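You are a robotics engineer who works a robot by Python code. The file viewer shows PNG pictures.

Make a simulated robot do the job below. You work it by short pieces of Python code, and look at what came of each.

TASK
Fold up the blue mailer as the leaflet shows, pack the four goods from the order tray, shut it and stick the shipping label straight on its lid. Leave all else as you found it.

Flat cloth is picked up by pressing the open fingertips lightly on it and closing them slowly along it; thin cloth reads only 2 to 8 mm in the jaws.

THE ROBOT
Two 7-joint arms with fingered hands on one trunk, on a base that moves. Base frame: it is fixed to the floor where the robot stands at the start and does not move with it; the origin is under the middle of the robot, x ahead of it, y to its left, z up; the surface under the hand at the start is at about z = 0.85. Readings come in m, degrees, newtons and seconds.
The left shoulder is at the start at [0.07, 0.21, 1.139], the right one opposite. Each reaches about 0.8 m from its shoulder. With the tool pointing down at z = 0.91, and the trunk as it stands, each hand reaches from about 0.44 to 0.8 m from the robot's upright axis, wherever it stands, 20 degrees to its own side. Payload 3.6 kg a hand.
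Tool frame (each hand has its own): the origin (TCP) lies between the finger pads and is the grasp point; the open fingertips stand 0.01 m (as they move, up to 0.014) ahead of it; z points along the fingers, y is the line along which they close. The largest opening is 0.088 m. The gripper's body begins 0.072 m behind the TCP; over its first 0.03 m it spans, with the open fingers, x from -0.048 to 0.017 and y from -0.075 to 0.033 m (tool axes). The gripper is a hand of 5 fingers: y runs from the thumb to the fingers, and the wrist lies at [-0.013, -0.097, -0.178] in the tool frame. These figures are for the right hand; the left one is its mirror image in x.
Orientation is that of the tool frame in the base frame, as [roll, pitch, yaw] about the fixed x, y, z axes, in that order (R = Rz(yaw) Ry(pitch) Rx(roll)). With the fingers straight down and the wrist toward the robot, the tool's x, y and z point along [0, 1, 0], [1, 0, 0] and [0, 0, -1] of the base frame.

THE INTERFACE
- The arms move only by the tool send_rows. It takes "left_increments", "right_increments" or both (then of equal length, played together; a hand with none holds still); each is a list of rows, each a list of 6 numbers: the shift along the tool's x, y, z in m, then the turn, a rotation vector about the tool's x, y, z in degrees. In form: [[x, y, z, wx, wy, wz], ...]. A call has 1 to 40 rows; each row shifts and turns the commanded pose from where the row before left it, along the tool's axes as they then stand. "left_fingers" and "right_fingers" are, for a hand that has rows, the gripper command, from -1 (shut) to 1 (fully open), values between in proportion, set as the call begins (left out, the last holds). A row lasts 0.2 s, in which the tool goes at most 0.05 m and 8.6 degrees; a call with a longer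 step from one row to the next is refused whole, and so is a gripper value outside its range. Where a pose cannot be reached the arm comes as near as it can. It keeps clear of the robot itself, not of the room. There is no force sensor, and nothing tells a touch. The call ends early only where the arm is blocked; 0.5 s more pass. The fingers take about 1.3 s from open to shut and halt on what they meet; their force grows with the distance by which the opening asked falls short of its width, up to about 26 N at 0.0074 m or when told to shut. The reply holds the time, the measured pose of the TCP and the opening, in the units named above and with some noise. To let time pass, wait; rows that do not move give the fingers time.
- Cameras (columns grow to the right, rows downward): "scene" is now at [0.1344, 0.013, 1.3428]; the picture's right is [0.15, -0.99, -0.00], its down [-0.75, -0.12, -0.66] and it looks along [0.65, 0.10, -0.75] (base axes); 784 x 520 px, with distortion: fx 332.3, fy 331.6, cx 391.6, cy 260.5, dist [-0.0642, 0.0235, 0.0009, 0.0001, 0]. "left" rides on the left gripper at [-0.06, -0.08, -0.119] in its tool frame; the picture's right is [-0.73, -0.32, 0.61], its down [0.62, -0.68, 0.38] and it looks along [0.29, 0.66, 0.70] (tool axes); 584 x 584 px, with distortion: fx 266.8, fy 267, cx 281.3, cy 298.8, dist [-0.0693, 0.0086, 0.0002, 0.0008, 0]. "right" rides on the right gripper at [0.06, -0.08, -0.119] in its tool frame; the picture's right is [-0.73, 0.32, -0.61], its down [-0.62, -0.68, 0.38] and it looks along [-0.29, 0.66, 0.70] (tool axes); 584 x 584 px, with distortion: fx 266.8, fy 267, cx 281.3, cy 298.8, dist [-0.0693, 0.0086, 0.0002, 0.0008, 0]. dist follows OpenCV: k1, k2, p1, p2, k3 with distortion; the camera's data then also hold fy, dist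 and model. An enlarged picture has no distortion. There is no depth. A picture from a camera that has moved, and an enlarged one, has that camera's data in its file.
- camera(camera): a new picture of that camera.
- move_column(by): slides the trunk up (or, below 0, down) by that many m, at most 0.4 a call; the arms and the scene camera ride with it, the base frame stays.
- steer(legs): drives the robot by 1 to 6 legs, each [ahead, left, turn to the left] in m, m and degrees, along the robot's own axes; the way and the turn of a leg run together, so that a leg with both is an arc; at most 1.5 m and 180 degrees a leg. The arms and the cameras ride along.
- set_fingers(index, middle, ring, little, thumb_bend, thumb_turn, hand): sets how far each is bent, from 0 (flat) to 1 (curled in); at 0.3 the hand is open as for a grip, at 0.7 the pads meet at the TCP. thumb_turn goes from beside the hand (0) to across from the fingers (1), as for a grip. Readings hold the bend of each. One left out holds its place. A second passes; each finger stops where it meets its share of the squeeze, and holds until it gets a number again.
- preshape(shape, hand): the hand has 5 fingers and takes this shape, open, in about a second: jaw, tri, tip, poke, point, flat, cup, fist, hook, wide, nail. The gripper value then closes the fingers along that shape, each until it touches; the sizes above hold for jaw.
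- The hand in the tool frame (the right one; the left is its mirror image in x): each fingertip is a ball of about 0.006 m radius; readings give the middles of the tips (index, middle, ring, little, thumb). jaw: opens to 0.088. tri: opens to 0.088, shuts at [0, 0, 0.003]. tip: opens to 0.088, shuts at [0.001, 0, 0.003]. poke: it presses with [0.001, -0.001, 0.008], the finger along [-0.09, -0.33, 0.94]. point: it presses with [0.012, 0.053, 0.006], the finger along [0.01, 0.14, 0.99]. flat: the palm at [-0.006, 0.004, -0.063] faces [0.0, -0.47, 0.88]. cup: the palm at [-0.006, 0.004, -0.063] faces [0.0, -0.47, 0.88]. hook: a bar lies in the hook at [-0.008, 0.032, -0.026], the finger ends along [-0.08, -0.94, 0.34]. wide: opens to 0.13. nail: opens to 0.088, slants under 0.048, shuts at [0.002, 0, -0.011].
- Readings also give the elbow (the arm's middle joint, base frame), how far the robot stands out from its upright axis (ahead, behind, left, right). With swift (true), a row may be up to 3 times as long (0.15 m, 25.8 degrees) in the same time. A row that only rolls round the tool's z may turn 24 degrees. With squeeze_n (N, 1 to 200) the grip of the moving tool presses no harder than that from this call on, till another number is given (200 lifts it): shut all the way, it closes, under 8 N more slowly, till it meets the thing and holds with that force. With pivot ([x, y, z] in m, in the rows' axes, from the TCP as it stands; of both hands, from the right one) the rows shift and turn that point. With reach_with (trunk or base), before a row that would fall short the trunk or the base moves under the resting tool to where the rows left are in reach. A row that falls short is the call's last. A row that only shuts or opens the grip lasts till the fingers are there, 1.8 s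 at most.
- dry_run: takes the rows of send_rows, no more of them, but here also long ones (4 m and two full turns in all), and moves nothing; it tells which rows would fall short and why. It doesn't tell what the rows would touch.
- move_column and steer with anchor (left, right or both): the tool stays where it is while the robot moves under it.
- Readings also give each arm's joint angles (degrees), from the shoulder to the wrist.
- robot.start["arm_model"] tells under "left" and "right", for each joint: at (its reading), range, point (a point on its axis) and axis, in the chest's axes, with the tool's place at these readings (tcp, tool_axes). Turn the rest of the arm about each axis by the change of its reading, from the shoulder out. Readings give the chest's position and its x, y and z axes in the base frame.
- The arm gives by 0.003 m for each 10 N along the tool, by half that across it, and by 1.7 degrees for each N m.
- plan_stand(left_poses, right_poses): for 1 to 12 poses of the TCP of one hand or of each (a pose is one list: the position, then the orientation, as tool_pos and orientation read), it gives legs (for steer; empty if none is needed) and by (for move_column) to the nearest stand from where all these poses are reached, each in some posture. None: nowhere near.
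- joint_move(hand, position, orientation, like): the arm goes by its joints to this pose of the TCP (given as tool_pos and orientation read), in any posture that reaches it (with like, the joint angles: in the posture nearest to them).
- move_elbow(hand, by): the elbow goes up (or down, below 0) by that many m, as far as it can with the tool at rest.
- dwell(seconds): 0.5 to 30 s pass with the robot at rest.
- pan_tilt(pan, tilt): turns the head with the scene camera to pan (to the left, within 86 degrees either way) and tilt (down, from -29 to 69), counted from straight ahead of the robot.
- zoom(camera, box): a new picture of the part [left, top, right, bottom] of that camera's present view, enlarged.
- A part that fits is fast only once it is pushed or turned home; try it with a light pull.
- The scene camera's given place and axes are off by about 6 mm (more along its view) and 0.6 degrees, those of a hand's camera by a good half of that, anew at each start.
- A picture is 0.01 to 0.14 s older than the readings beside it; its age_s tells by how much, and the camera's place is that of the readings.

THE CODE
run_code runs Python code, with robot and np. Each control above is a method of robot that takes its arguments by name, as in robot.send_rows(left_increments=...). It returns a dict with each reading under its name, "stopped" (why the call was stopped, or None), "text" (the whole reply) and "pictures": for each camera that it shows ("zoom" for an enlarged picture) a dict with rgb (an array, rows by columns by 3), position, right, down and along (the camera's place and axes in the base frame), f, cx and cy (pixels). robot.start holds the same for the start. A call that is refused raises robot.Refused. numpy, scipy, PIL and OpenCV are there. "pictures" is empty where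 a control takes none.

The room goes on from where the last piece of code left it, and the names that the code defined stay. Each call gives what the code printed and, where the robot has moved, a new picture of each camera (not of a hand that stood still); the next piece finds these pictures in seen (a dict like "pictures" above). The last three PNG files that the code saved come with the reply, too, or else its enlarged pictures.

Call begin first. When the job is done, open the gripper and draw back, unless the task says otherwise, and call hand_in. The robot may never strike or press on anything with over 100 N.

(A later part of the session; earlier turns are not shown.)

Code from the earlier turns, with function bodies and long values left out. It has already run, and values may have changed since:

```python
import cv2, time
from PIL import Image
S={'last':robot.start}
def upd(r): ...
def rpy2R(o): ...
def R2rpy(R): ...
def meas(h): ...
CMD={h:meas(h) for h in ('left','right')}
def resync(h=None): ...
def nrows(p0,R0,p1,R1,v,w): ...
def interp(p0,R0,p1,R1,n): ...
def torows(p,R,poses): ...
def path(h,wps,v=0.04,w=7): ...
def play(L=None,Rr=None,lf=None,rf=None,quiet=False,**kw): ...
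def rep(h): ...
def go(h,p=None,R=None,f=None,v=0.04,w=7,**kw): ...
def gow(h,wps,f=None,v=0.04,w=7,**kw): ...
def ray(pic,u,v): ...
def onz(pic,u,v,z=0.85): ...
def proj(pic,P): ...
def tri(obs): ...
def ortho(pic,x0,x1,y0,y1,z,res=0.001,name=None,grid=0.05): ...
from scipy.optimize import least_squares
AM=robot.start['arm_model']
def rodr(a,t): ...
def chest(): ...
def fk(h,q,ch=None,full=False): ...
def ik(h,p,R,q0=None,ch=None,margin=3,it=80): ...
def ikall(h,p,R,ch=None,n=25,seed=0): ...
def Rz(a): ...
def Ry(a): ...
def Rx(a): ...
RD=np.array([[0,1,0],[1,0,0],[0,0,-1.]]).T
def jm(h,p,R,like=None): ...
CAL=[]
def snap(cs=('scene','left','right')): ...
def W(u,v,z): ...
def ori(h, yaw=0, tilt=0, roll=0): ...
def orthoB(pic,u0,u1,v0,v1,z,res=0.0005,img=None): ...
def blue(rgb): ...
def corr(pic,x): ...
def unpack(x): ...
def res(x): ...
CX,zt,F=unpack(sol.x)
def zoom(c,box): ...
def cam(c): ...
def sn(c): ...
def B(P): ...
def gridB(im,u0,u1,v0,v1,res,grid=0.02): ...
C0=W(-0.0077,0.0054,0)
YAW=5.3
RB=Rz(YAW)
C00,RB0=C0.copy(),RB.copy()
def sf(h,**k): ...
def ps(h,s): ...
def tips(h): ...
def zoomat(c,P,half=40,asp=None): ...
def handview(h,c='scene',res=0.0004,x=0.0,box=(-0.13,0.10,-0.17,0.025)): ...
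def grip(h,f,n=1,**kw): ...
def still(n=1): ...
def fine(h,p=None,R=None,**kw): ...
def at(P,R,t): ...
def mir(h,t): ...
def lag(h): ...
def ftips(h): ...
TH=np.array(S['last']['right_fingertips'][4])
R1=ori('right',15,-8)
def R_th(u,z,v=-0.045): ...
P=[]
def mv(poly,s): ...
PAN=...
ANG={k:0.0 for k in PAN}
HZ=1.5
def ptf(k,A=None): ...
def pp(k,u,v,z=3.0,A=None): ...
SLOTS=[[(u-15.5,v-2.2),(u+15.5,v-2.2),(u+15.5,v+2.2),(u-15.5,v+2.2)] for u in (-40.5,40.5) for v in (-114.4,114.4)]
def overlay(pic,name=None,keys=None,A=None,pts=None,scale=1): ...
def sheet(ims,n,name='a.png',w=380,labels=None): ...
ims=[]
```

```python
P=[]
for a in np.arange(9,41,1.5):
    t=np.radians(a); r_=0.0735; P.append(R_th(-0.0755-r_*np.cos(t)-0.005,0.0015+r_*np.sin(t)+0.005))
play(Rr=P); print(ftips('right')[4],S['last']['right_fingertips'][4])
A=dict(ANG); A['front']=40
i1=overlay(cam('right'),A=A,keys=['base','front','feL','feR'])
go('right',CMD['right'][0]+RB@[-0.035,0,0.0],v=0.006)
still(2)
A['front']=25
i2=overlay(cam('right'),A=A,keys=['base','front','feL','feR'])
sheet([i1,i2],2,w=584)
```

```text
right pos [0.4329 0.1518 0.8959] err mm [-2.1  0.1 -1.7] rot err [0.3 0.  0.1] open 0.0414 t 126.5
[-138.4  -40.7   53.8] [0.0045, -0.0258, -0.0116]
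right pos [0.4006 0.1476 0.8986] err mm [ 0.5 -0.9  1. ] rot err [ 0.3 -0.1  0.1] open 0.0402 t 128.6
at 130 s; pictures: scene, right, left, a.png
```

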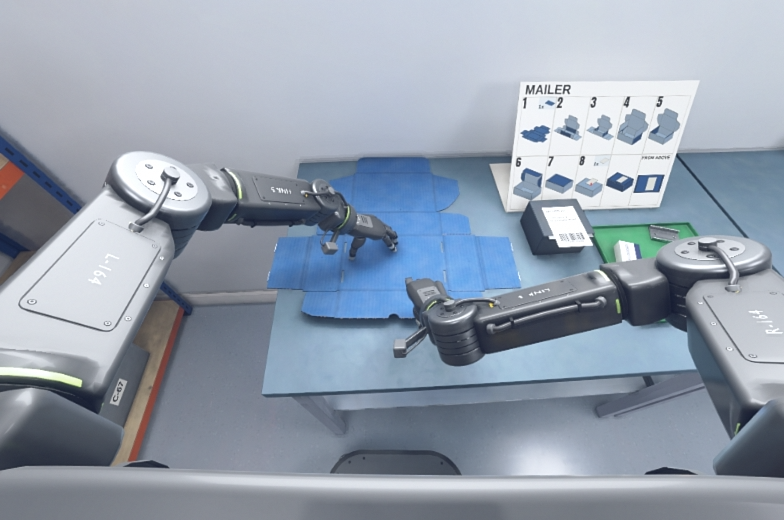

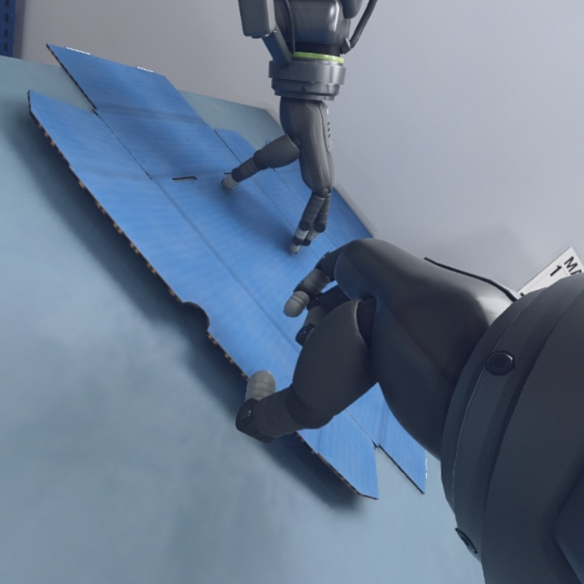

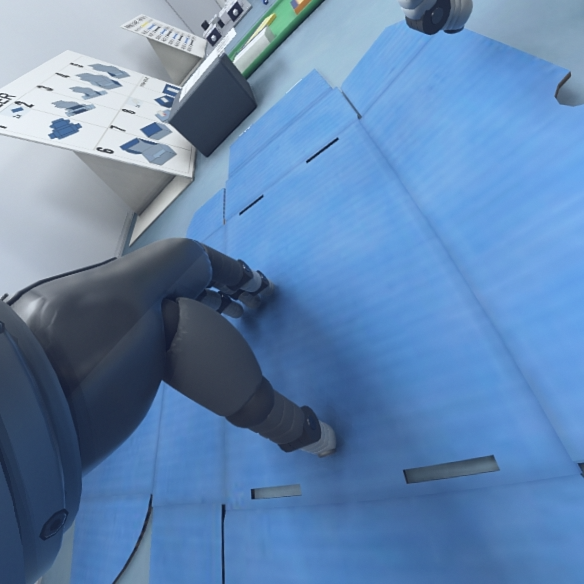

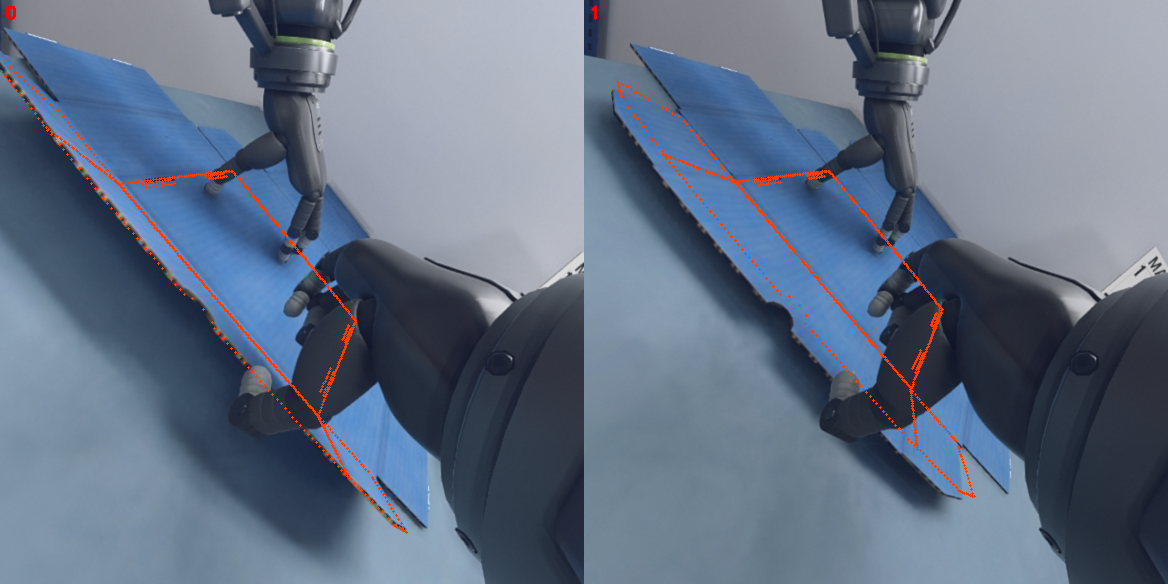

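```python
def solveang(k,pic,px,uvz,A=None,lo=-20,hi=190):
    A=dict(A or ANG); best=[]
    for a in np.arange(lo,hi,0.5):
        A[k]=a; best.append((np.linalg.norm(proj(pic,pp(k,*uvz,A=A))[0]-px),a))
    return min(best)
print(solveang('front',sn('right'),(183,302),(-153.5,11,3)))
R1=ori('right',5,-8)
def fw(a,r_=0.066,v=-0.065):
    t=np.radians(a); return R_th(-0.0755-r_*np.cos(t)-0.008*np.sin(t),0.0015+r_*np.sin(t)-0.008*np.cos(t),v)
gow('right',[R_th(-0.175,0.05,-0.065),(*R_th(-0.172,0.015,-0.065),0.01),(*R_th(-0.168,0.009,-0.065),0.004),(*R_th(-0.143,0.009,-0.065),0.004)],quiet=True)
i0=cam('right')
play(Rr=[fw(a) for a in np.arange(16,111,3)])
A=dict(ANG); A['front']=109
i1=overlay(cam('right'),A=A,keys=['base','front','feL','feR'])
play(Rr=[fw(a) for a in np.arange(106,60,-4)]); still(2)
A['front']=85
i2=overlay(cam('right'),A=A,keys=['base','front','feL','feR'])
sheet([i0,i1,i2],3,w=450)
```

```text
(np.float64(3.5371608977271123), np.float64(17.5))
right pos [0.5115 0.1347 0.9104] err mm [-1.   0.8  0.5] rot err [ 0.3  0.1 -0. ] open 0.0413 t 142.8
right pos [0.4606 0.1303 0.8989] err mm [-0.2  1.2 -0.5] rot err [ 0.2  0.  -0. ] open 0.0402 t 145.9
at 147 s; pictures: scene, right, a.png
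```

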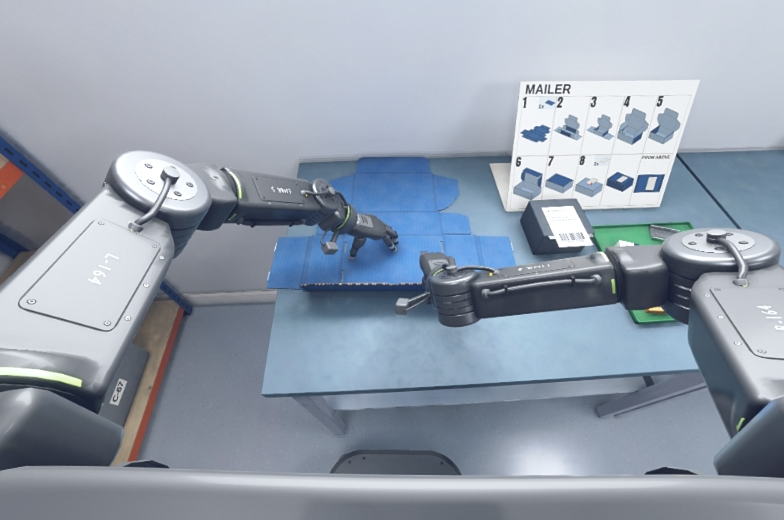

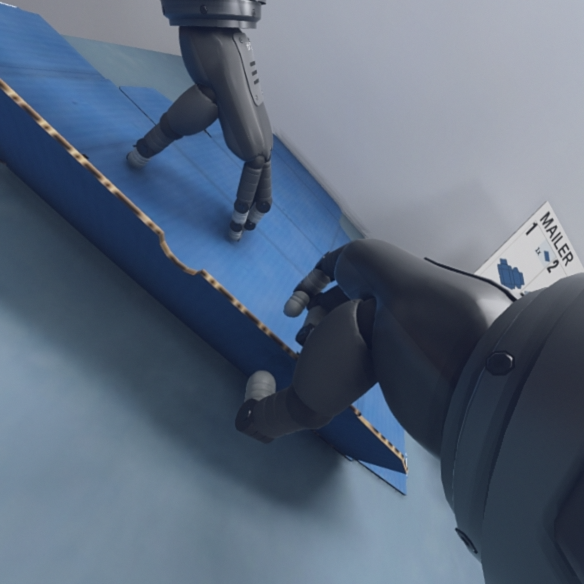

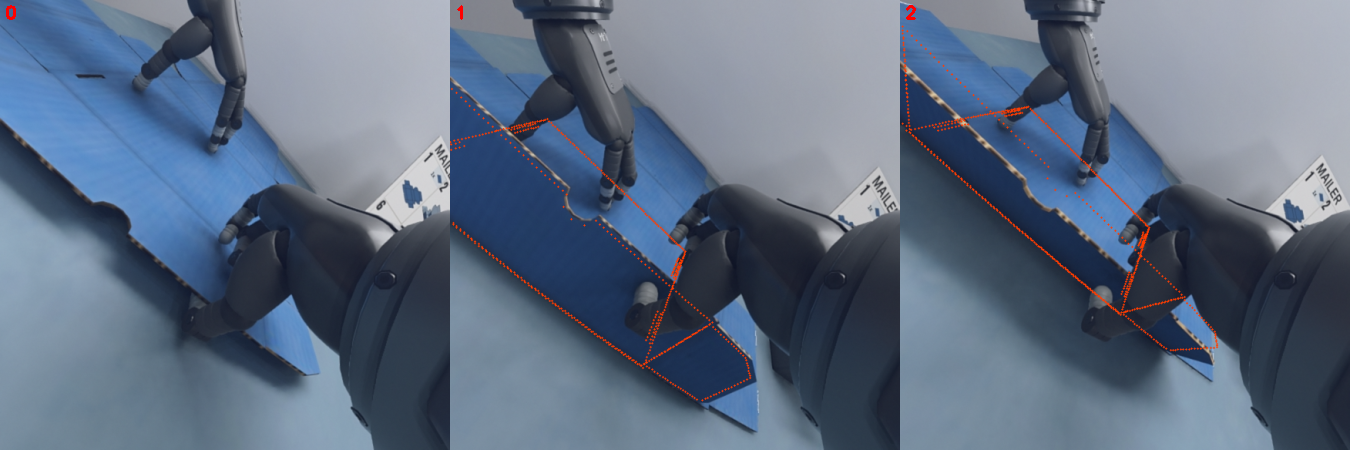

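```python
def edgefit(pic,k,segs,angs,A=None,show=False):
    # score: brown (corrugated edge) colour along the free edge of panel k
    a=pic['rgb'].astype(np.float32); br=cv2.GaussianBlur(np.clip(a[...,0]-a[...,2]+25,0,60),(0,0),1.2)
    A=dict(A or ANG); sc_=[]
    for an in angs:
        A[k]=an; R,t=ptf(k,A)
        Q=np.vstack([np.linspace([*p,1.5],[*q,1.5],30) for p,q in segs]); Q=C0+((Q@R.T+t)/1000)@RB.T
        uv=proj(pic,Q).astype(np.float32); sc_.append(cv2.remap(br,uv[:,0:1],uv[:,1:2],cv2.INTER_LINEAR).mean())
    i=int(np.argmax(sc_)); return float(angs[i]),round(float(sc_[i]),1)
FE=[((-153.5,15),(-153.5,115)),((-153.5,-15),(-153.5,-115))]
def mfront(c='right'): return edgefit(cam(c),'front',FE,np.arange(40,170,0.5))
print('now',mfront(),mfront('scene'))
play(Rr=[fw(a) for a in np.arange(62,111,4)],quiet=True); print('held',mfront())
still(30); print('held',mfront())
play(Rr=[fw(a) for a in np.arange(106,58,-4)],quiet=True); print('rel',mfront())
for i in range(3): still(10); print(S['last']['t'],mfront())
```

```text
now (72.5, 31.0) (92.0, 3.0)
held (164.0, 20.0)
held (166.5, 20.7)
rel (78.5, 31.7)
173.0 (78.0, 32.4)
178.0 (78.0, 32.4)
183.0 (78.0, 32.5)
at 183 s; pictures: scene, left
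```

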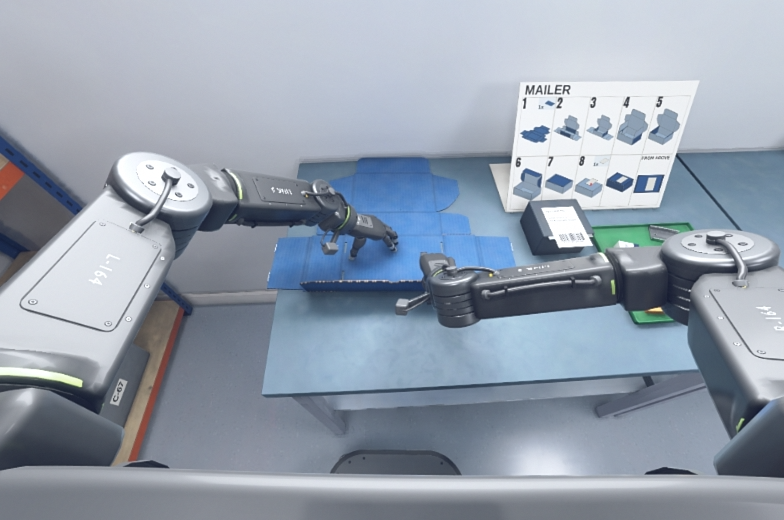

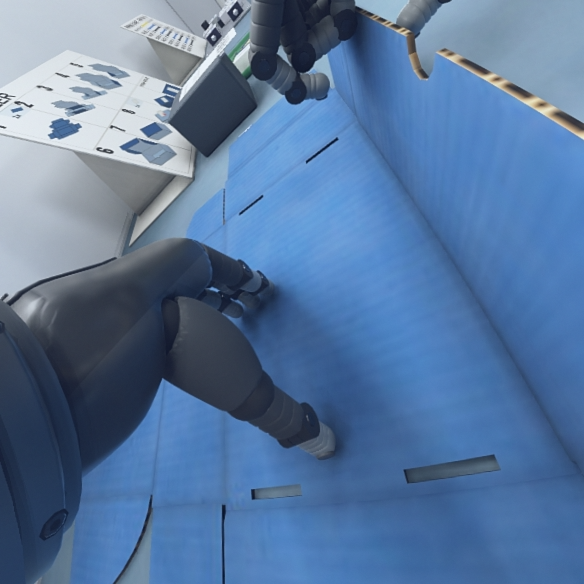

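```python
def mfront(c='right',lo=60,hi=135): return edgefit(cam(c),'front',FE,np.arange(lo,hi,0.5))
play(Rr=[fw(a) for a in np.arange(62,120.1,2.9)],quiet=True); print('held',mfront('right',100,140),mfront('left',100,140))
still(12); i1=cam('left')
play(Rr=[fw(a) for a in np.arange(116,72,-4)],quiet=True); still(4); print('rel',mfront(),mfront('left'))
sheet([i1,cam('left')],2,w=500)
```

```text
held (127.5, 6.1) (120.5, 29.3)
rel (90.5, 28.0) (89.5, 34.1)
at 199 s; pictures: scene, right, a.png
```

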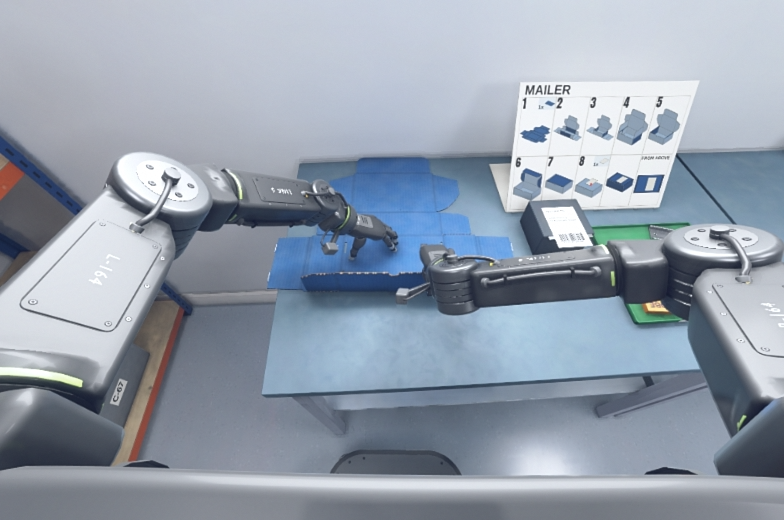

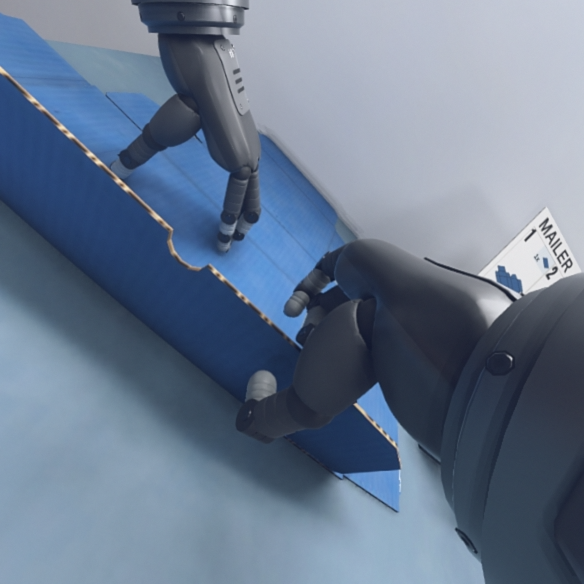

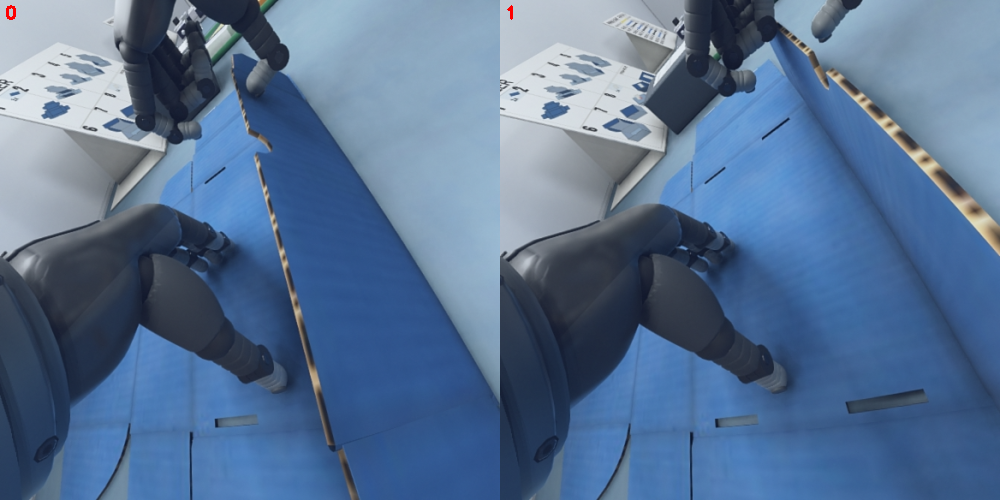

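```python
ANG['front']=90.0
go('right',CMD['right'][0]+[0,0,0.07],v=0.015,quiet=True)
go('left',CMD['left'][0]+[0,0,0.02],v=0.005,quiet=True); go('left',CMD['left'][0]+[0,0,0.12],quiet=True)
go('left',W(-0.02,0.22,0.2),ori('left',45,-10),quiet=True)
ps('right','jaw')
from matplotlib.path import Path as MPath
```

```text
Traceback (most recent call last):
  File "code30", line 7, in <module>
    from matplotlib.path import Path as MPath
ModuleNotFoundError: No module named 'matplotlib'
at 206 s; pictures: scene, right, left
```

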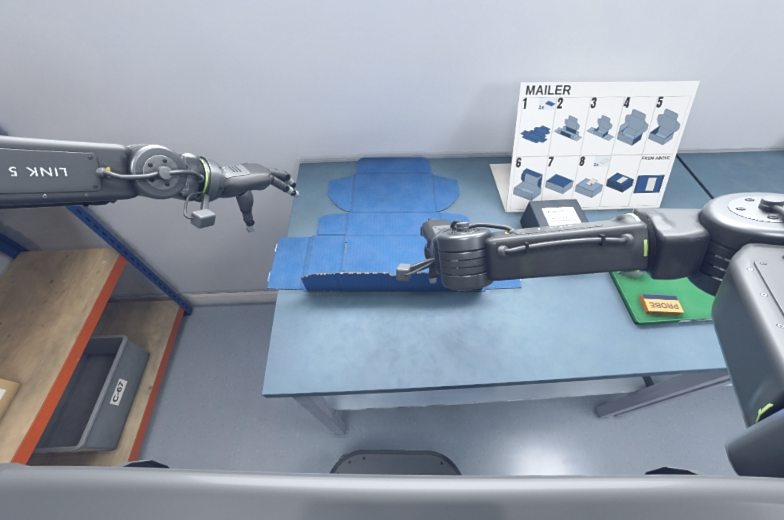

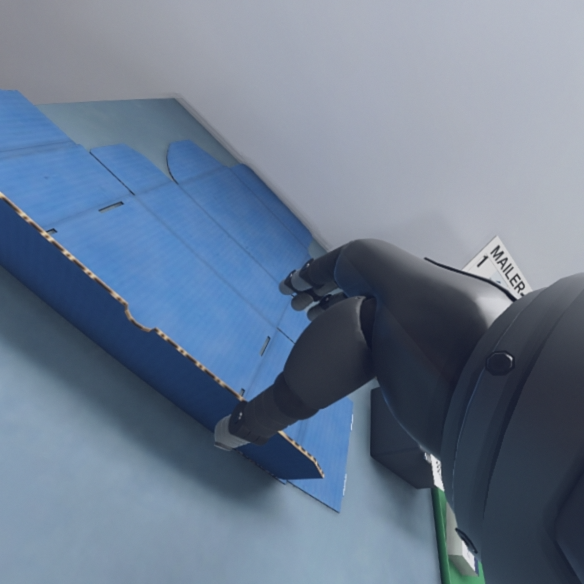

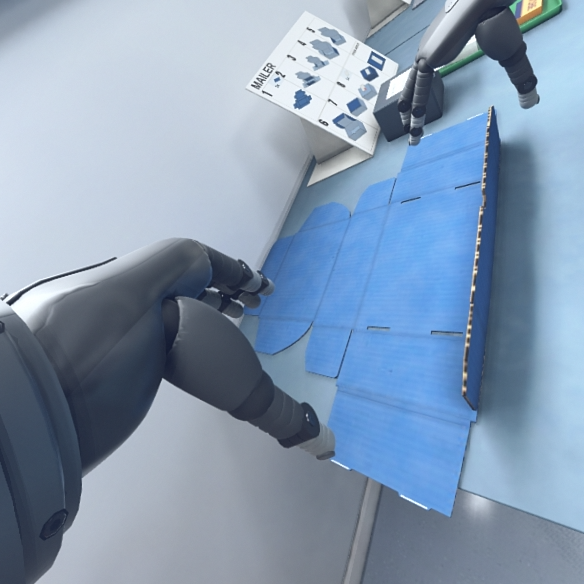

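```python
def T0(u,v,z=0.0): return C00+RB0@np.array([u,v,z])   # fixed bench-work frame = first box frame
def B0(P): return (np.array(P)-C00)@RB0
def setbox(u,v,phi):
    global C0,RB,YAW
    C0=T0(u,v); YAW=5.3+phi; RB=Rz(YAW)
def getbox(): return (*np.round(B0(C0)[:2],4),round(YAW-5.3,2))
KN=np.array([(0.008,0.026,-0.069),(-0.009,0.029,-0.068),(-0.024,0.026,-0.070),(-0.038,0.021,-0.073)])
def elbowpt(a,b,l1,l2,out):
    d=np.linalg.norm(b-a); e=(b-a)/d
    if d>=l1+l2: return a+e*d*l1/(l1+l2)
    x=(l1*l1-l2*l2+d*d)/(2*d); n=out-e*(out@e); n/=np.linalg.norm(n); return a+e*x+n*np.sqrt(max(l1*l1-x*x,0))
def spheres(h,tp=None):
    tp=np.array(S['last'][h+'_fingertips'] if tp is None else tp,float)*([1,1,1] if h=='right' else [-1,1,1]); out=[]
    def cap(n,a,b,r1,r2=None):
        a,b=np.array(a),np.array(b); r2=r1 if r2 is None else r2
        for t in np.linspace(0,1,max(2,int(np.linalg.norm(b-a)/0.005)+1)): out.append((n,a+(b-a)*t,r1+(r2-r1)*t))
    for i,n in enumerate(['index','middle','ring','little']):
        l=[(0.040,0.0215,0.013),(0.043,0.024,0.013),(0.041,0.022,0.013),(0.032,0.018,0.012)][i]
        e=tp[i]-KN[i]; e/=np.linalg.norm(e); dors=np.array([0,e[2],-e[1]])
        d=np.linalg.norm(tp[i]-KN[i]); l2=(l[1]+l[2])*(1 if d>0.068 else 0.9 if d>0.05 else 0.82)
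        pip=elbowpt(KN[i],tp[i],l[0],l2,dors); e=tp[i]-pip; dip=elbowpt(pip,tp[i],l[1],l[2],np.array([0,e[2],-e[1]]))
        cap(n,KN[i],pip,0.008,0.007); cap(n,pip,dip,0.0065); cap(n,dip,tp[i],0.006)
    tb=np.array([0.004,-0.025,-0.082]); e=tp[4]-tb; ip=elbowpt(tb,tp[4],0.068,0.019,np.array([0.2,-e[2],e[1]]))
    cap('thumb',tb,tb+(ip-tb)*0.5,0.012); cap('thumb',tb+(ip-tb)*0.5,ip,0.009,0.007); cap('thumb',ip,tp[4],0.0065)
    for x in (0.006,-0.014,-0.034): cap('palm',(x,0.018,-0.072),(x*0.7-0.004,-0.034,-0.099),0.012,0.018)
    cap('wrist',(-0.013,-0.052,-0.119),(-0.013,-0.066,-0.138),0.033); cap('wrist',(-0.013,-0.075,-0.15),(-0.013,-0.097,-0.178),0.038,0.048)
    cap('cam',(0.062,-0.084,-0.123),(0.066,-0.094,-0.134),0.02); cap('cam',(0.06,-0.085,-0.128),(0.0,-0.06,-0.13),0.009)
    P=np.array([o[1] for o in out])*([1,1,1] if h=='right' else [-1,1,1])
    return np.array([o[0] for o in out]),P,np.array([o[2] for o in out])
def polydist(Q,poly,z0=0,z1=3):
    V=np.array(poly,float); a=V; b=np.roll(V,-1,0); q=Q[:,None,:2]
    t=np.clip(((q-a)*(b-a)).sum(2)/((b-a)**2).sum(1),0,1); d=np.linalg.norm(q-(a+t[...,None]*(b-a)),axis=2).min(1)
    c=((a[:,1]>q[...,1])!=(b[:,1]>q[...,1]))&(q[...,0]<(b[:,0]-a[:,0])*(q[...,1]-a[:,1])/(b[:,1]-a[:,1]+1e-12)+a[:,0])
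    d[c.sum(1)%2==1]=0; dz=np.maximum(0,np.maximum(z0-Q[:,2],Q[:,2]-z1)); return np.hypot(d,dz)
sc0=corr(CAL[0],CX['scene'])
TAB=[onz(sc0,263,394),onz(sc0,299,161)]; dT=onz(sc0,760,366)-TAB[0]; dT/=np.linalg.norm(dT)
TABP=[tuple(x[:2]*1000) for x in (TAB[0],TAB[1],TAB[1]+dT*1.5,TAB[0]+dT*1.5)]
print('table corners',B0(TAB[0]),B0(TAB[1]),'dir',dT)
PRN=[(595,-120),(705,-105),(720,-220),(610,-235)]
def clear(h,p,R,tp=None,A=None,thr=6,arm=None):
    n,P,r=spheres(h,tp); Pw=p+P@R.T
    if arm is not None:
        pts=fk(h,arm,full=True)[2]; E=np.linspace(pts[5],pts[3],20); Pw=np.vstack([Pw,E]); r=np.r_[r,np.full(20,0.05)]; n=np.r_[n,['arm']*20]
    Pb=B(Pw)*1000; out={}; r=r*1000
    ds={}
    for k in PAN:
        Rk,t=ptf(k,A); ds[k]=polydist((Pb-t)@Rk,PAN[k][2])-r
    ds['TABLE']=polydist(Pw*1000,TABP,815,850)-r; ds['PRN']=polydist(Pw*1000,PRN,850,925)-r
    for k,d in ds.items():
        for part in set(n[d<thr]): out[str(part)+'-'+k]=round(float(d[n==part].min()),1)
    return out
def follow(h,poses,q0=None,ch=None,tp=None,As=None,thr=6,step=1):
    q=S['last'][h+'_joint angles'] if q0 is None else q0; m=AM[h]
    for i,(p,R) in enumerate(poses):
        q,e=ik(h,p,R,q,ch)
        if i%step==0 or i==len(poses)-1: print(i,'err %.1f'%(e*1000),np.round(q).astype(int),clear(h,p,R,tp,As[i] if As else None,thr,arm=q if ch is None else None))
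    return q
r=sf('left',index=0,middle=1,ring=1,little=1,thumb_bend=1,thumb_turn=0.6); r=sf('left',index=0); print(r['left_bend'],r['left_fingertips']); TP_PT=np.array(r['left_fingertips'])
r=sf('right',index=0.3,middle=0.3,ring=0.3,little=0.3,thumb_bend=0.35,thumb_turn=0.15); r=sf('right',index=0.3); print(r['right_bend'],r['right_fingertips']); TP_HOLD=np.array(r['right_fingertips'])
r=ps('right','jaw'); TP_JAW=np.array(r['right_fingertips'])
```

```text
table corners [-0.2927  0.2433  0.    ] [0.3637 0.2779 0.    ] dir [ 0.1358 -0.9907  0.    ]
[0.0, 0.97, 0.95, 0.86, 1.0, 0.8] [[-0.0096, 0.0809, -0.0196], [0.0086, -0.0083, -0.0453], [0.02, -0.0152, -0.045], [0.0257, -0.017, -0.0312], [-0.0207, 0.0299, -0.03]]
[0.3, 0.3, 0.3, 0.29, 0.36, 0.18] [[0.0045, 0.0499, 0.0019], [-0.0095, 0.0509, 0.0029], [-0.0225, 0.0499, -0.0002], [-0.037, 0.0481, -0.0165], [0.0846, -0.0275, -0.049]]
at 216 s; pictures: scene, left
```

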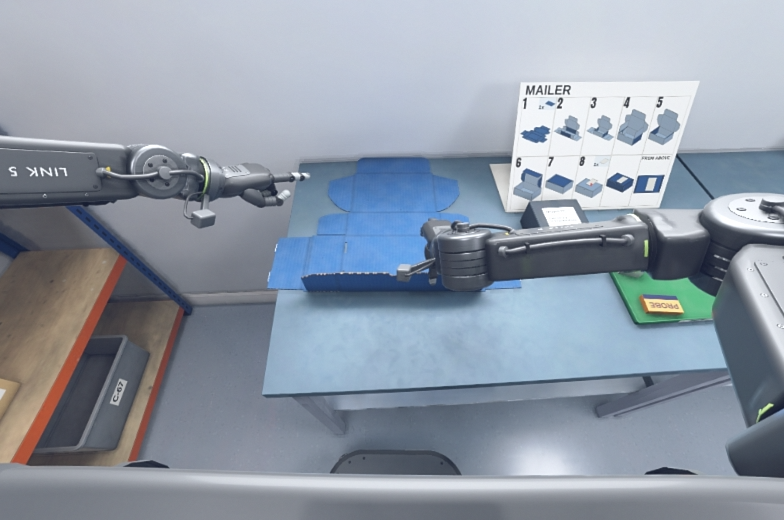

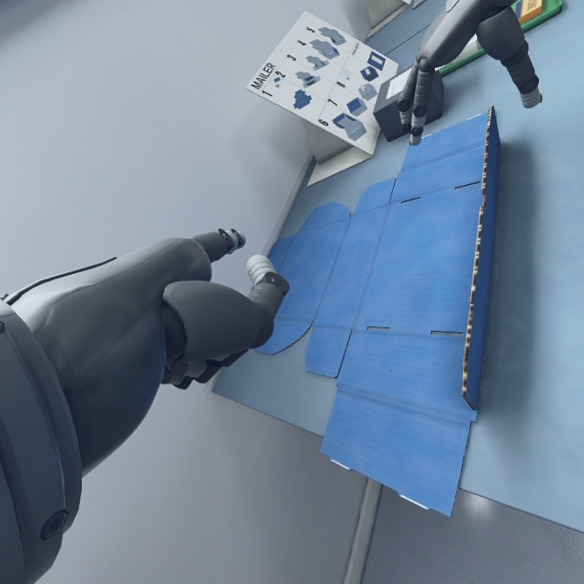

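```python
save=getbox(); setbox(-0.06,0.115,80)
def bw(a,r_=0.095,v=0.07,yaw=130,tilt=-45,off=0.008):
    t=np.radians(a); R=ori('left',yaw,tilt)
    return (at(W(0.0765+r_*np.cos(t)+off*np.sin(t),v,0.0015+r_*np.sin(t)-off*np.cos(t)),R,TP_PT[0]),R)
angs=[-8,0,10,20,40,60,80,100,122]
As=[dict(ANG,back=max(a,0)) for a in angs]
c,Cc=chest()
for dy,dz in ((0,0),(0.12,-0.1)):
    print('chest',dy,dz); ch=(c+Cc@[0,dy,dz],Cc)
    follow('left',[bw(a) for a in angs],ch=ch,tp=TP_PT,As=As)
    Rh=ori('right',-15,0); ph=at(W(0.0,0.02,0.009),Rh,TP_HOLD[1])
    follow('right',[(ph,Rh)]*3,ch=ch,tp=TP_HOLD,As=[As[0],As[-2],dict(As[-1],lid=12)])
    Rg=ori('right',0,0); follow('right',[(W(-0.0755,-0.04,0.055),Rg)],ch=ch,tp=TP_JAW)
setbox(*save)
```

```text
chest 0 0
0 err 5.8 [ 21  36 -56  19   0  78  38] {}
1 err 0.2 [ 21  38 -56  22   0  78  39] {'little-lid': 3.1, 'palm-lid': 1.9, 'ring-lid': 1.7, 'middle-lid': 1.2, 'index-lid': -3.5, 'palm-lfL': 1.9, 'wrist-lfL': 4.0, 'ring-lfL': 2.9, 'middle-lfL': 1.0, 'index-lfL': -0.6}
2 err 0.1 [ 17  45 -54  38   2  70  39] {'index-lid': 0.4, 'index-lfL': 4.9}
3 err 0.0 [ 14  50 -53  48   3  65  39] {'index-lid': 0.5}
4 err 0.0 [  9  56 -51  63   6  57  38] {'index-lid': 0.5}
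5 err 0.1 [  6  61 -49  75   9  49  37] {'index-lid': 0.5}
6 err 0.0 [  3  62 -47  84  11  42  34] {'index-lid': 0.5}
7 err 0.0 [  1  61 -46  90  12  37  31] {'index-lid': 0.5}
8 err 0.0 [  0  57 -47  92  12  32  28] {'thumb-back': 0.2, 'index-lid': 0.5, 'thumb-beL': -2.4}
0 err 0.0 [  81    8 -128   87   44  -19   52] {'index-base': 1.0, 'ring-base': 3.1, 'middle-base': 0.0, 'thumb-front': 0.1, 'index-TABLE': 4.0, 'middle-TABLE': 3.0}
1 err 0.0 [  81    8 -128   87   44  -19   52] {'index-base': 1.0, 'ring-base': 3.1, 'middle-base': 0.0, 'thumb-front': 0.1, 'index-TABLE': 4.0, 'middle-TABLE': 3.0}
2 err 0.0 [  81    8 -128   87   44  -19   52] {'index-base': 1.0, 'ring-base': 3.1, 'middle-base': 0.0, 'thumb-front': 0.1, 'wrist-tuck': -5.8, 'index-TABLE': 4.0, 'middle-TABLE': 3.0}
0 err 0.0 [  93    3 -144   71    1   18   96] {}
chest 0.12 -0.1
0 err 13.6 [  68   52 -144   89 -101  -61  169] {}
1 err 13.4 [  70   54 -144   92 -102  -60  169] {'little-lid': 3.1, 'palm-lid': 1.9, 'ring-lid': 1.7, 'middle-lid': 1.2, 'index-lid': -3.5, 'palm-lfL': 1.9, 'wrist-lfL': 4.0, 'ring-lfL': 2.9, 'middle-lfL': 1.0, 'index-lfL': -0.6}
2 err 12.5 [  73   57 -144   95 -103  -57  169] {'index-lid': 0.4, 'index-lfL': 4.9}
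3 err 10.8 [  76   59 -144   99 -103  -55  169] {'index-lid': 0.5}
4 err 4.8 [  81   63 -144  105 -104  -50  169] {'index-lid': 0.5}
5 err 0.0 [  84   64 -143  111 -102  -45  166] {'index-lid': 0.5}
6 err 0.1 [  83   63 -140  116  -95  -43  158] {'index-lid': 0.5}
7 err 0.0 [  80   60 -137  119  -86  -43  149] {'index-lid': 0.5}
8 err 0.0 [  76   54 -135  119  -78  -46  141] {'thumb-back': 0.2, 'index-lid': 0.5, 'thumb-beL': -2.4}
0 err 0.1 [  99   31 -132  110   60  -18   33] {'index-base': 1.0, 'ring-base': 3.1, 'middle-base': 0.0, 'thumb-front': 0.1, 'index-TABLE': 4.0, 'middle-TABLE': 3.0}
1 err 0.1 [  99   31 -132  110   60  -18   33] {'index-base': 1.0, 'ring-base': 3.1, 'middle-base': 0.0, 'thumb-front': 0.1, 'index-TABLE': 4.0, 'middle-TABLE': 3.0}
2 err 0.1 [  99   31 -132  110   60  -18   33] {'index-base': 1.0, 'ring-base': 3.1, 'middle-base': 0.0, 'thumb-front': 0.1, 'wrist-tuck': -5.8, 'index-TABLE': 4.0, 'middle-TABLE': 3.0}
0 err 0.0 [  92   37 -114   90  121  -38  -47] {}
at 216 s; pictures: none, as the robot has not moved
```

```python
go('right',CMD['right'][0]+[0,0,0.12],quiet=True); go('left',W(-0.03,0.30,0.30),ori('left',40,-25),quiet=True)
r=upd(robot.steer(legs=[[0,0.10,0]])); print(r['stopped'],r['robot x, y, heading'])
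r=upd(robot.move_column(by=-0.07)); resync()
setbox(0.001,0,0)
Rg=ori('right',0,0)
go('right',W(-0.0765,-0.04,0.13),Rg); fine('right',W(-0.0765,-0.04,0.056),Rg,v=0.015)
print(S['last']['right_joint angles'])
overlay(zoom('scene',[290,140,630,366]),'a.png');
```

```text
None [-0.0285, 0.251, 4.3]
right pos [0.4697 0.153  0.9785] err mm [ 1.3  0.  -1.5] rot err [-0.1 -0.1  0. ] open 0.0821 t 223.4
right pos [0.4673 0.1536 0.9046] err mm [-1.1  0.6 -1.4] rot err [ 0.1  0.3 -0.2] open 0.0821 t 226.8
[93.9, 42.0, -122.2, 120.3, 35.1, -62.8, 99.5]
at 227 s; pictures: scene, right, left, a.png
```

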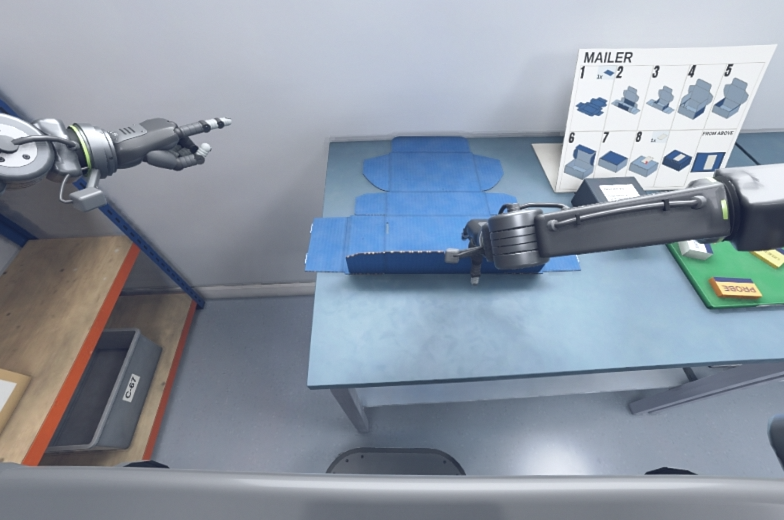

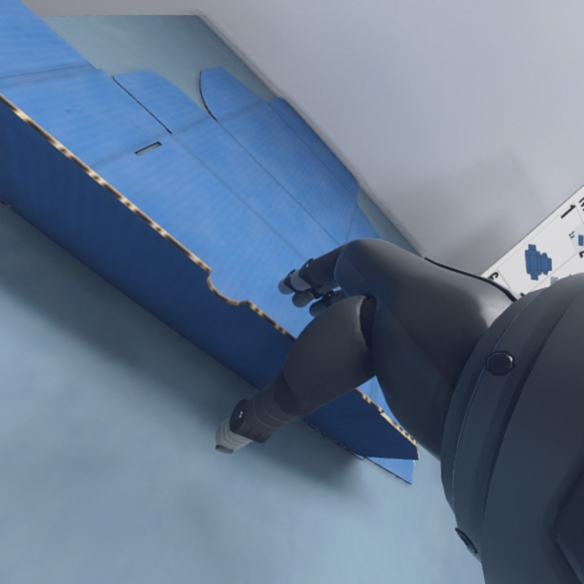

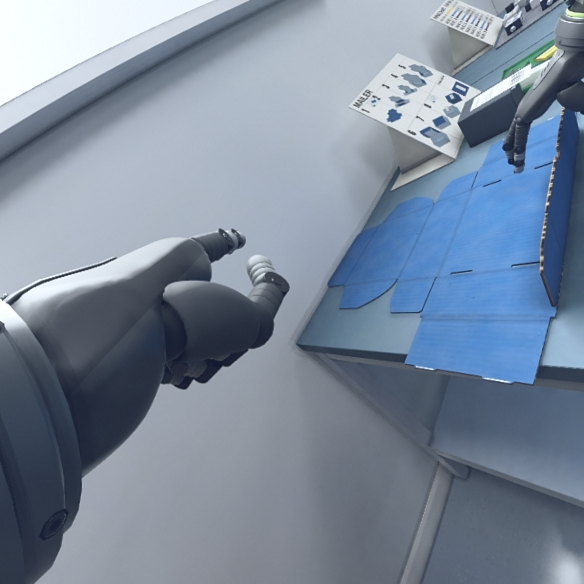

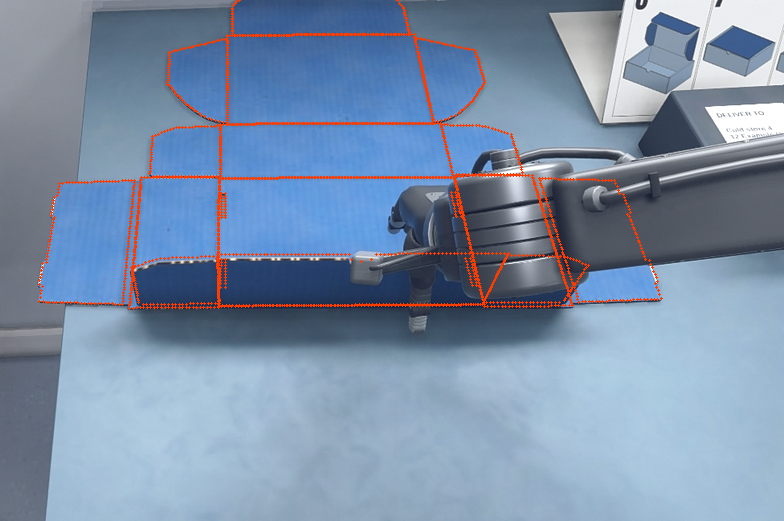

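```python
r=grip('right',-0.5); r=grip('right',-1,squeeze_n=10); print(r['right_opening'],r['right_fingertips'])
def dragposes(h,wps,dv=0.012,dw=2.5):
    # wps: list of (u,v,phi) of the box in the fixed frame; the hand rides rigidly with it
    p,R=CMD[h]; pl=B(p); Rl=RB.T@R; cur=np.array(getbox(),float); out=[]
    for wp in wps:
        wp=np.array(wp,float); n=int(np.ceil(max(np.linalg.norm(wp[:2]-cur[:2])/dv,abs(wp[2]-cur[2])/dw,1)))
        for i in range(1,n+1):
            u,v,ph=cur+(wp-cur)*i/n; Q=Rz(5.3+ph); out.append((T0(u,v)+Q@pl,Q@Rl))
        cur=wp
    return out
def drag(h,wps,**kw):
    P=dragposes(h,wps,**kw); r=play(L=P) if h=='left' else play(Rr=P)
    setbox(*wps[-1]); return r
drag('right',[(-0.06,0.0,0),(-0.06,0.02,40)])
overlay(cam('scene'),'a.png',scale=1.5);
```

```text
0.0009 [[0.0049, 0.0033, 0.0032], [-0.0085, 0.0029, 0.002], [-0.0231, 0.0016, 0.0008], [-0.0376, 0.0011, -0.01], [0.0003, -0.0086, 0.002]]
right pos [0.4505 0.1312 0.9068] err mm [-2.4 -0.4  0.8] rot err [ 0.1  0.1 -0.4] open 0.0001 t 235.4
at 235 s; pictures: scene, right, a.png
```

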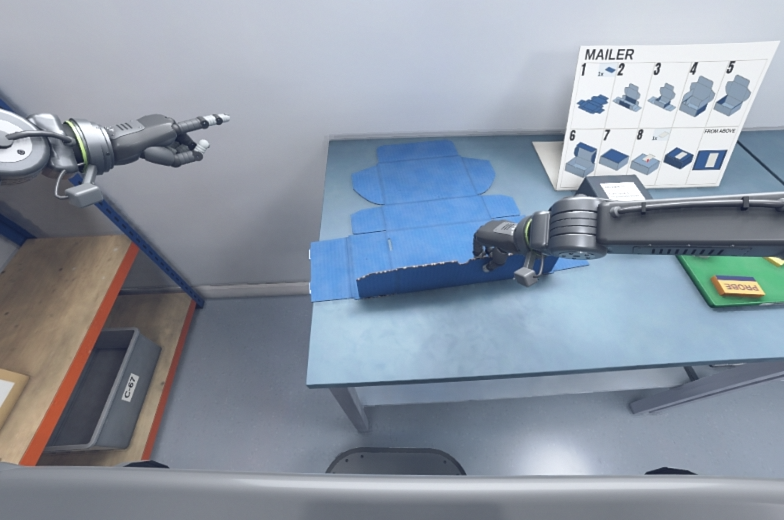

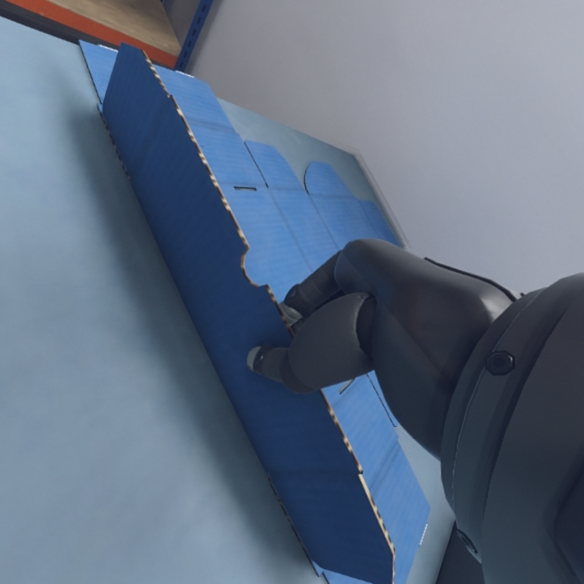

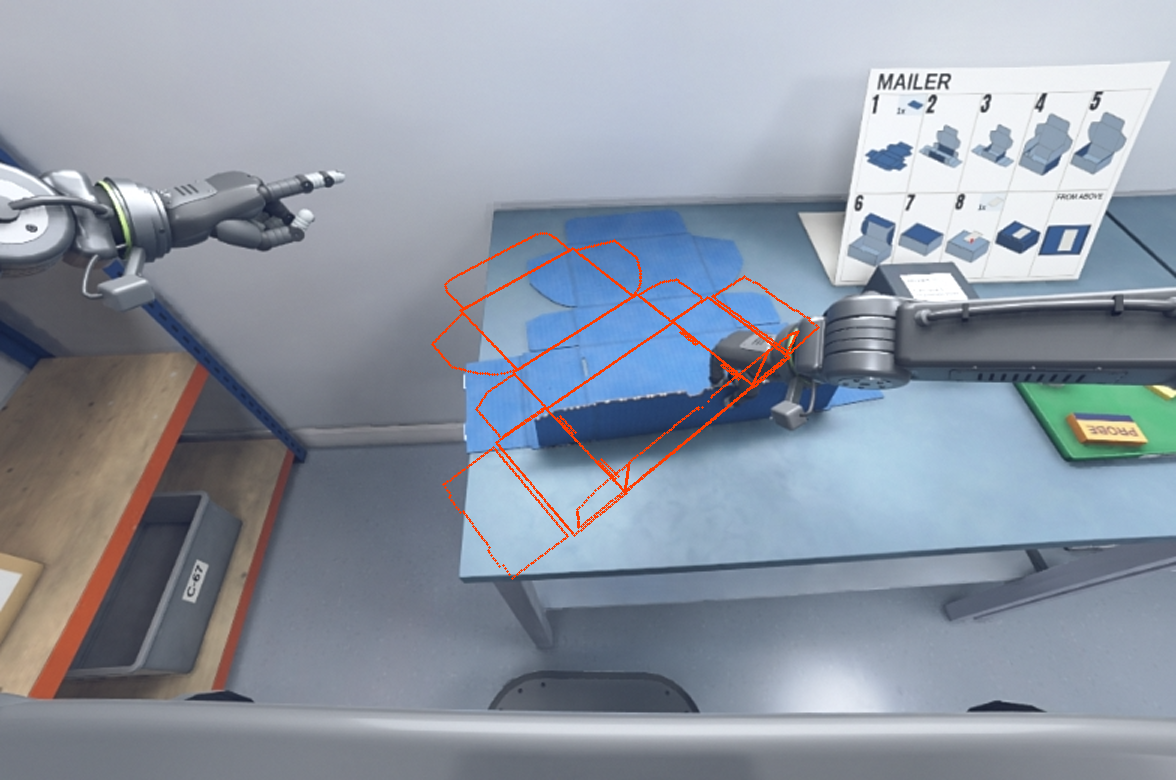

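```python
go('right',None,Rz(-28)@CMD['right'][1],w=3); grip('right',0.2); go('right',CMD['right'][0]+[0,0,0.10],v=0.02)
def fitpts(obs,keys=(),pose=True,verbose=True):
    # obs: (pic,(px,py),panel,(u,v,z))
    def f(x):
        if pose: setbox(*x[:3])
        for k,a in zip(keys,x[3:]): ANG[k]=float(a)
        return np.concatenate([proj(p,pp(k,*q))[0]-px for p,px,k,q in obs])
    x0=np.r_[getbox(),[ANG[k] for k in keys]]
    s=least_squares(f,x0,x_scale=np.r_[0.001,0.001,0.5,np.ones(len(keys))],diff_step=None); r=f(s.x)
    if verbose: print('box',getbox(),{k:round(ANG[k],1) for k in keys},'res',np.round(r,1))
z1=zoom('scene',[290,130,610,343])
```

```text
right pos [0.4523 0.1337 0.9055] err mm [-0.6  2.1 -0.5] rot err [-0.1  0.3  0.5] open 0.0001 t 237.8
right pos [0.4525 0.1308 1.0059] err mm [-0.4 -0.8 -0.1] rot err [0.2 0.4 0.3] open 0.0518 t 241.2
at 241 s; pictures: scene, right, 263_zoom.png
```

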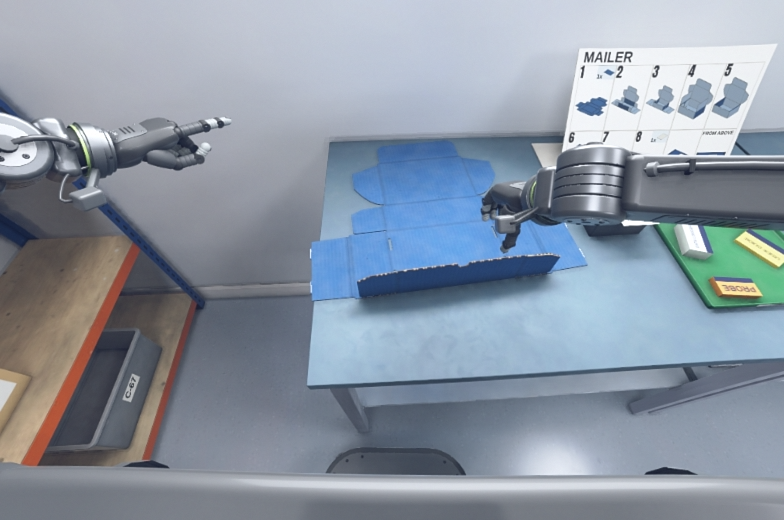

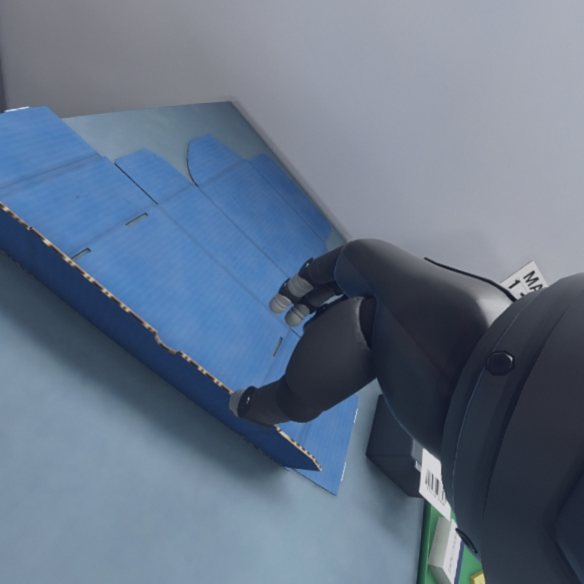

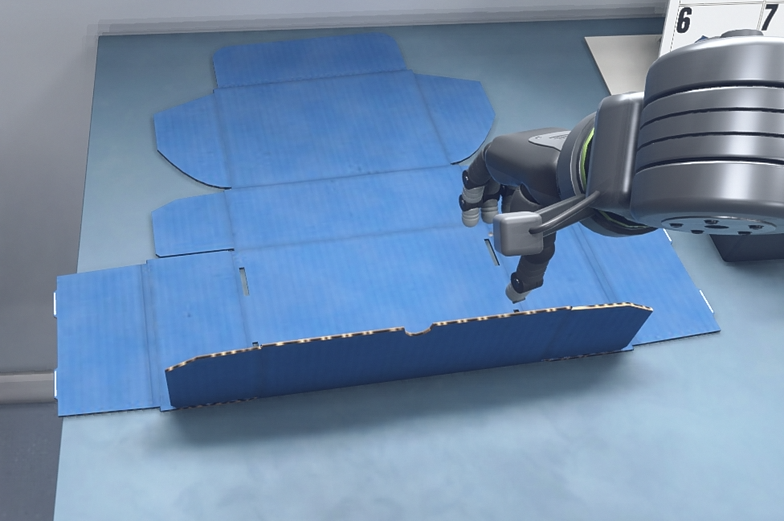

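```python
setbox(-0.03,0,10)
fitpts([(z1,(58,414),'inL',(-71,279.5,3)),(z1,(57,276),'inL',(71,279.5,3)),(z1,(720,331),'inR',(-71,-279.5,3)),(z1,(243,281),'base',(40.5,114.4,3)),(z1,(492,252),'base',(40.5,-114.4,3)),(z1,(214,89),'lid',(303,110.5,3)),(z1,(404,328),'front',(-153.5,11,1.5)),(z1,(432,325),'front',(-153.5,-11,1.5))],keys=['front'])
```

```text
box (np.float64(-0.0285), np.float64(-0.0103), np.float64(7.89)) {'front': 89.6} res [-0.3  0.9 -0.3 -1.   0.4  0.2  0.7 -0.3 -0.4  0.1 -0.4 -0.5 -0.3  0.2  0.6 -0.3]
at 241 s; pictures: none, as the robot has not moved
```

```python
def ptshape(h):
    ps(h,'point'); r=sf(h,index=0); r=sf(h,index=0); return np.array(r[h+'_fingertips'])
go('right',CMD['right'][0]+[0,0,0.05],quiet=True)
TPR=ptshape('right'); TPL=ptshape('left'); print(TPR,TPL)
def oriF(h,yaw=0,tilt=0,roll=0):
    s=1 if h=='left' else -1
    return RB0@Rz(-yaw*s)@RD@Rx(tilt)@Ry(roll*s)
def drag2plan(b0,b1,cl,cr,ol,orr,z=0.008,n=30):
    L=[];Rr=[];bs=[]
    for i in range(n+1):
        t=i/n; b=np.array(b0)*(1-t)+np.array(b1)*t; Q=Rz(5.3+b[2]); c=T0(b[0],b[1]); bs.append(b)
        Rl=oriF('left',*(np.array(ol[0])*(1-t)+np.array(ol[1])*t)); Rg=oriF('right',*(np.array(orr[0])*(1-t)+np.array(orr[1])*t))
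        L.append((at(c+Q@[*cl,z],Rl,TPL[0]),Rl)); Rr.append((at(c+Q@[*cr,z],Rg,TPR[0]),Rg))
    return L,Rr,bs
b0=getbox(); b1=(-0.06,0.115,80)
L,Rr,bs=drag2plan(b0,b1,(0.115,0.10),(0.02,-0.15),((25,5),(60,5)),((50,0),(65,0)))
ql=qr=None
for i in range(0,31,6):
    setbox(*bs[i]); ql=follow('left',[L[i]],ql,tp=TPL,thr=8); qr=follow('right',[Rr[i]],qr,tp=TPR,thr=8)
setbox(*b0)
```

```text
[[ 0.0075  0.0657 -0.0059]
 [-0.008  -0.0061 -0.0482]
 [-0.0208 -0.0091 -0.0503]
 [-0.0303 -0.0079 -0.0561]
 [ 0.015   0.0258 -0.0213]] [[-0.0097  0.0812 -0.0205]
 [ 0.0082 -0.0067 -0.0483]
 [ 0.021  -0.0084 -0.0519]
 [ 0.0306 -0.0085 -0.0566]
 [-0.0151  0.026  -0.0224]]
0 err 69.6 [  94   15 -144   72  -37   10  169] {'thumb-base': 6.8, 'index-back': -1.0, 'thumb-outL': 5.2, 'index-TABLE': 2.0}
0 err 0.2 [  80   60 -111   82  122  -30  -52] {'index-outR': -1.0, 'index-TABLE': 2.0}
0 err 57.9 [  97   26 -144   84  -49    8  169] {'index-back': -1.0, 'thumb-beL': 5.2, 'thumb-outL': 5.2, 'index-TABLE': 2.0}
0 err 0.1 [  79   51 -109   75  124  -32  -53] {'index-outR': -1.0, 'index-TABLE': 2.0}
0 err 47.6 [  99   37 -144   94  -62    9  169] {'index-back': -1.0, 'thumb-beL': 5.2, 'index-TABLE': 2.0}
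0 err 0.1 [  79   43 -108   68  124  -34  -53] {'thumb-feR': 5.2, 'index-outR': -1.0, 'index-TABLE': 2.0}
0 err 36.7 [ 100   48 -144  103  -76   11  169] {'index-back': -1.0, 'thumb-beL': 5.2, 'index-TABLE': 2.0}
0 err 0.2 [  78   34 -108   62  125  -35  -53] {'palm-feR': 6.6, 'thumb-feR': -1.4, 'index-outR': -1.0, 'index-TABLE': 2.0}
0 err 24.2 [ 101   57 -144  111  -88   14  169] {'index-back': -1.0, 'thumb-beL': 5.2, 'index-TABLE': 2.0}
0 err 0.0 [  78   25 -107   55  125  -37  -52] {'palm-feR': 5.0, 'thumb-feR': -2.7, 'index-outR': -1.0, 'index-TABLE': 2.0}
0 err 0.1 [  58   73  -92  119 -110   35  169] {'index-back': -1.0, 'thumb-beL': 5.6, 'index-TABLE': 2.0}
0 err 0.0 [  77   16 -107   49  125  -38  -51] {'palm-front': 7.0, 'thumb-front': 2.9, 'palm-feR': 3.1, 'thumb-feR': -1.2, 'index-outR': -1.0, 'index-TABLE': 2.0}
at 250 s; pictures: scene, right
```

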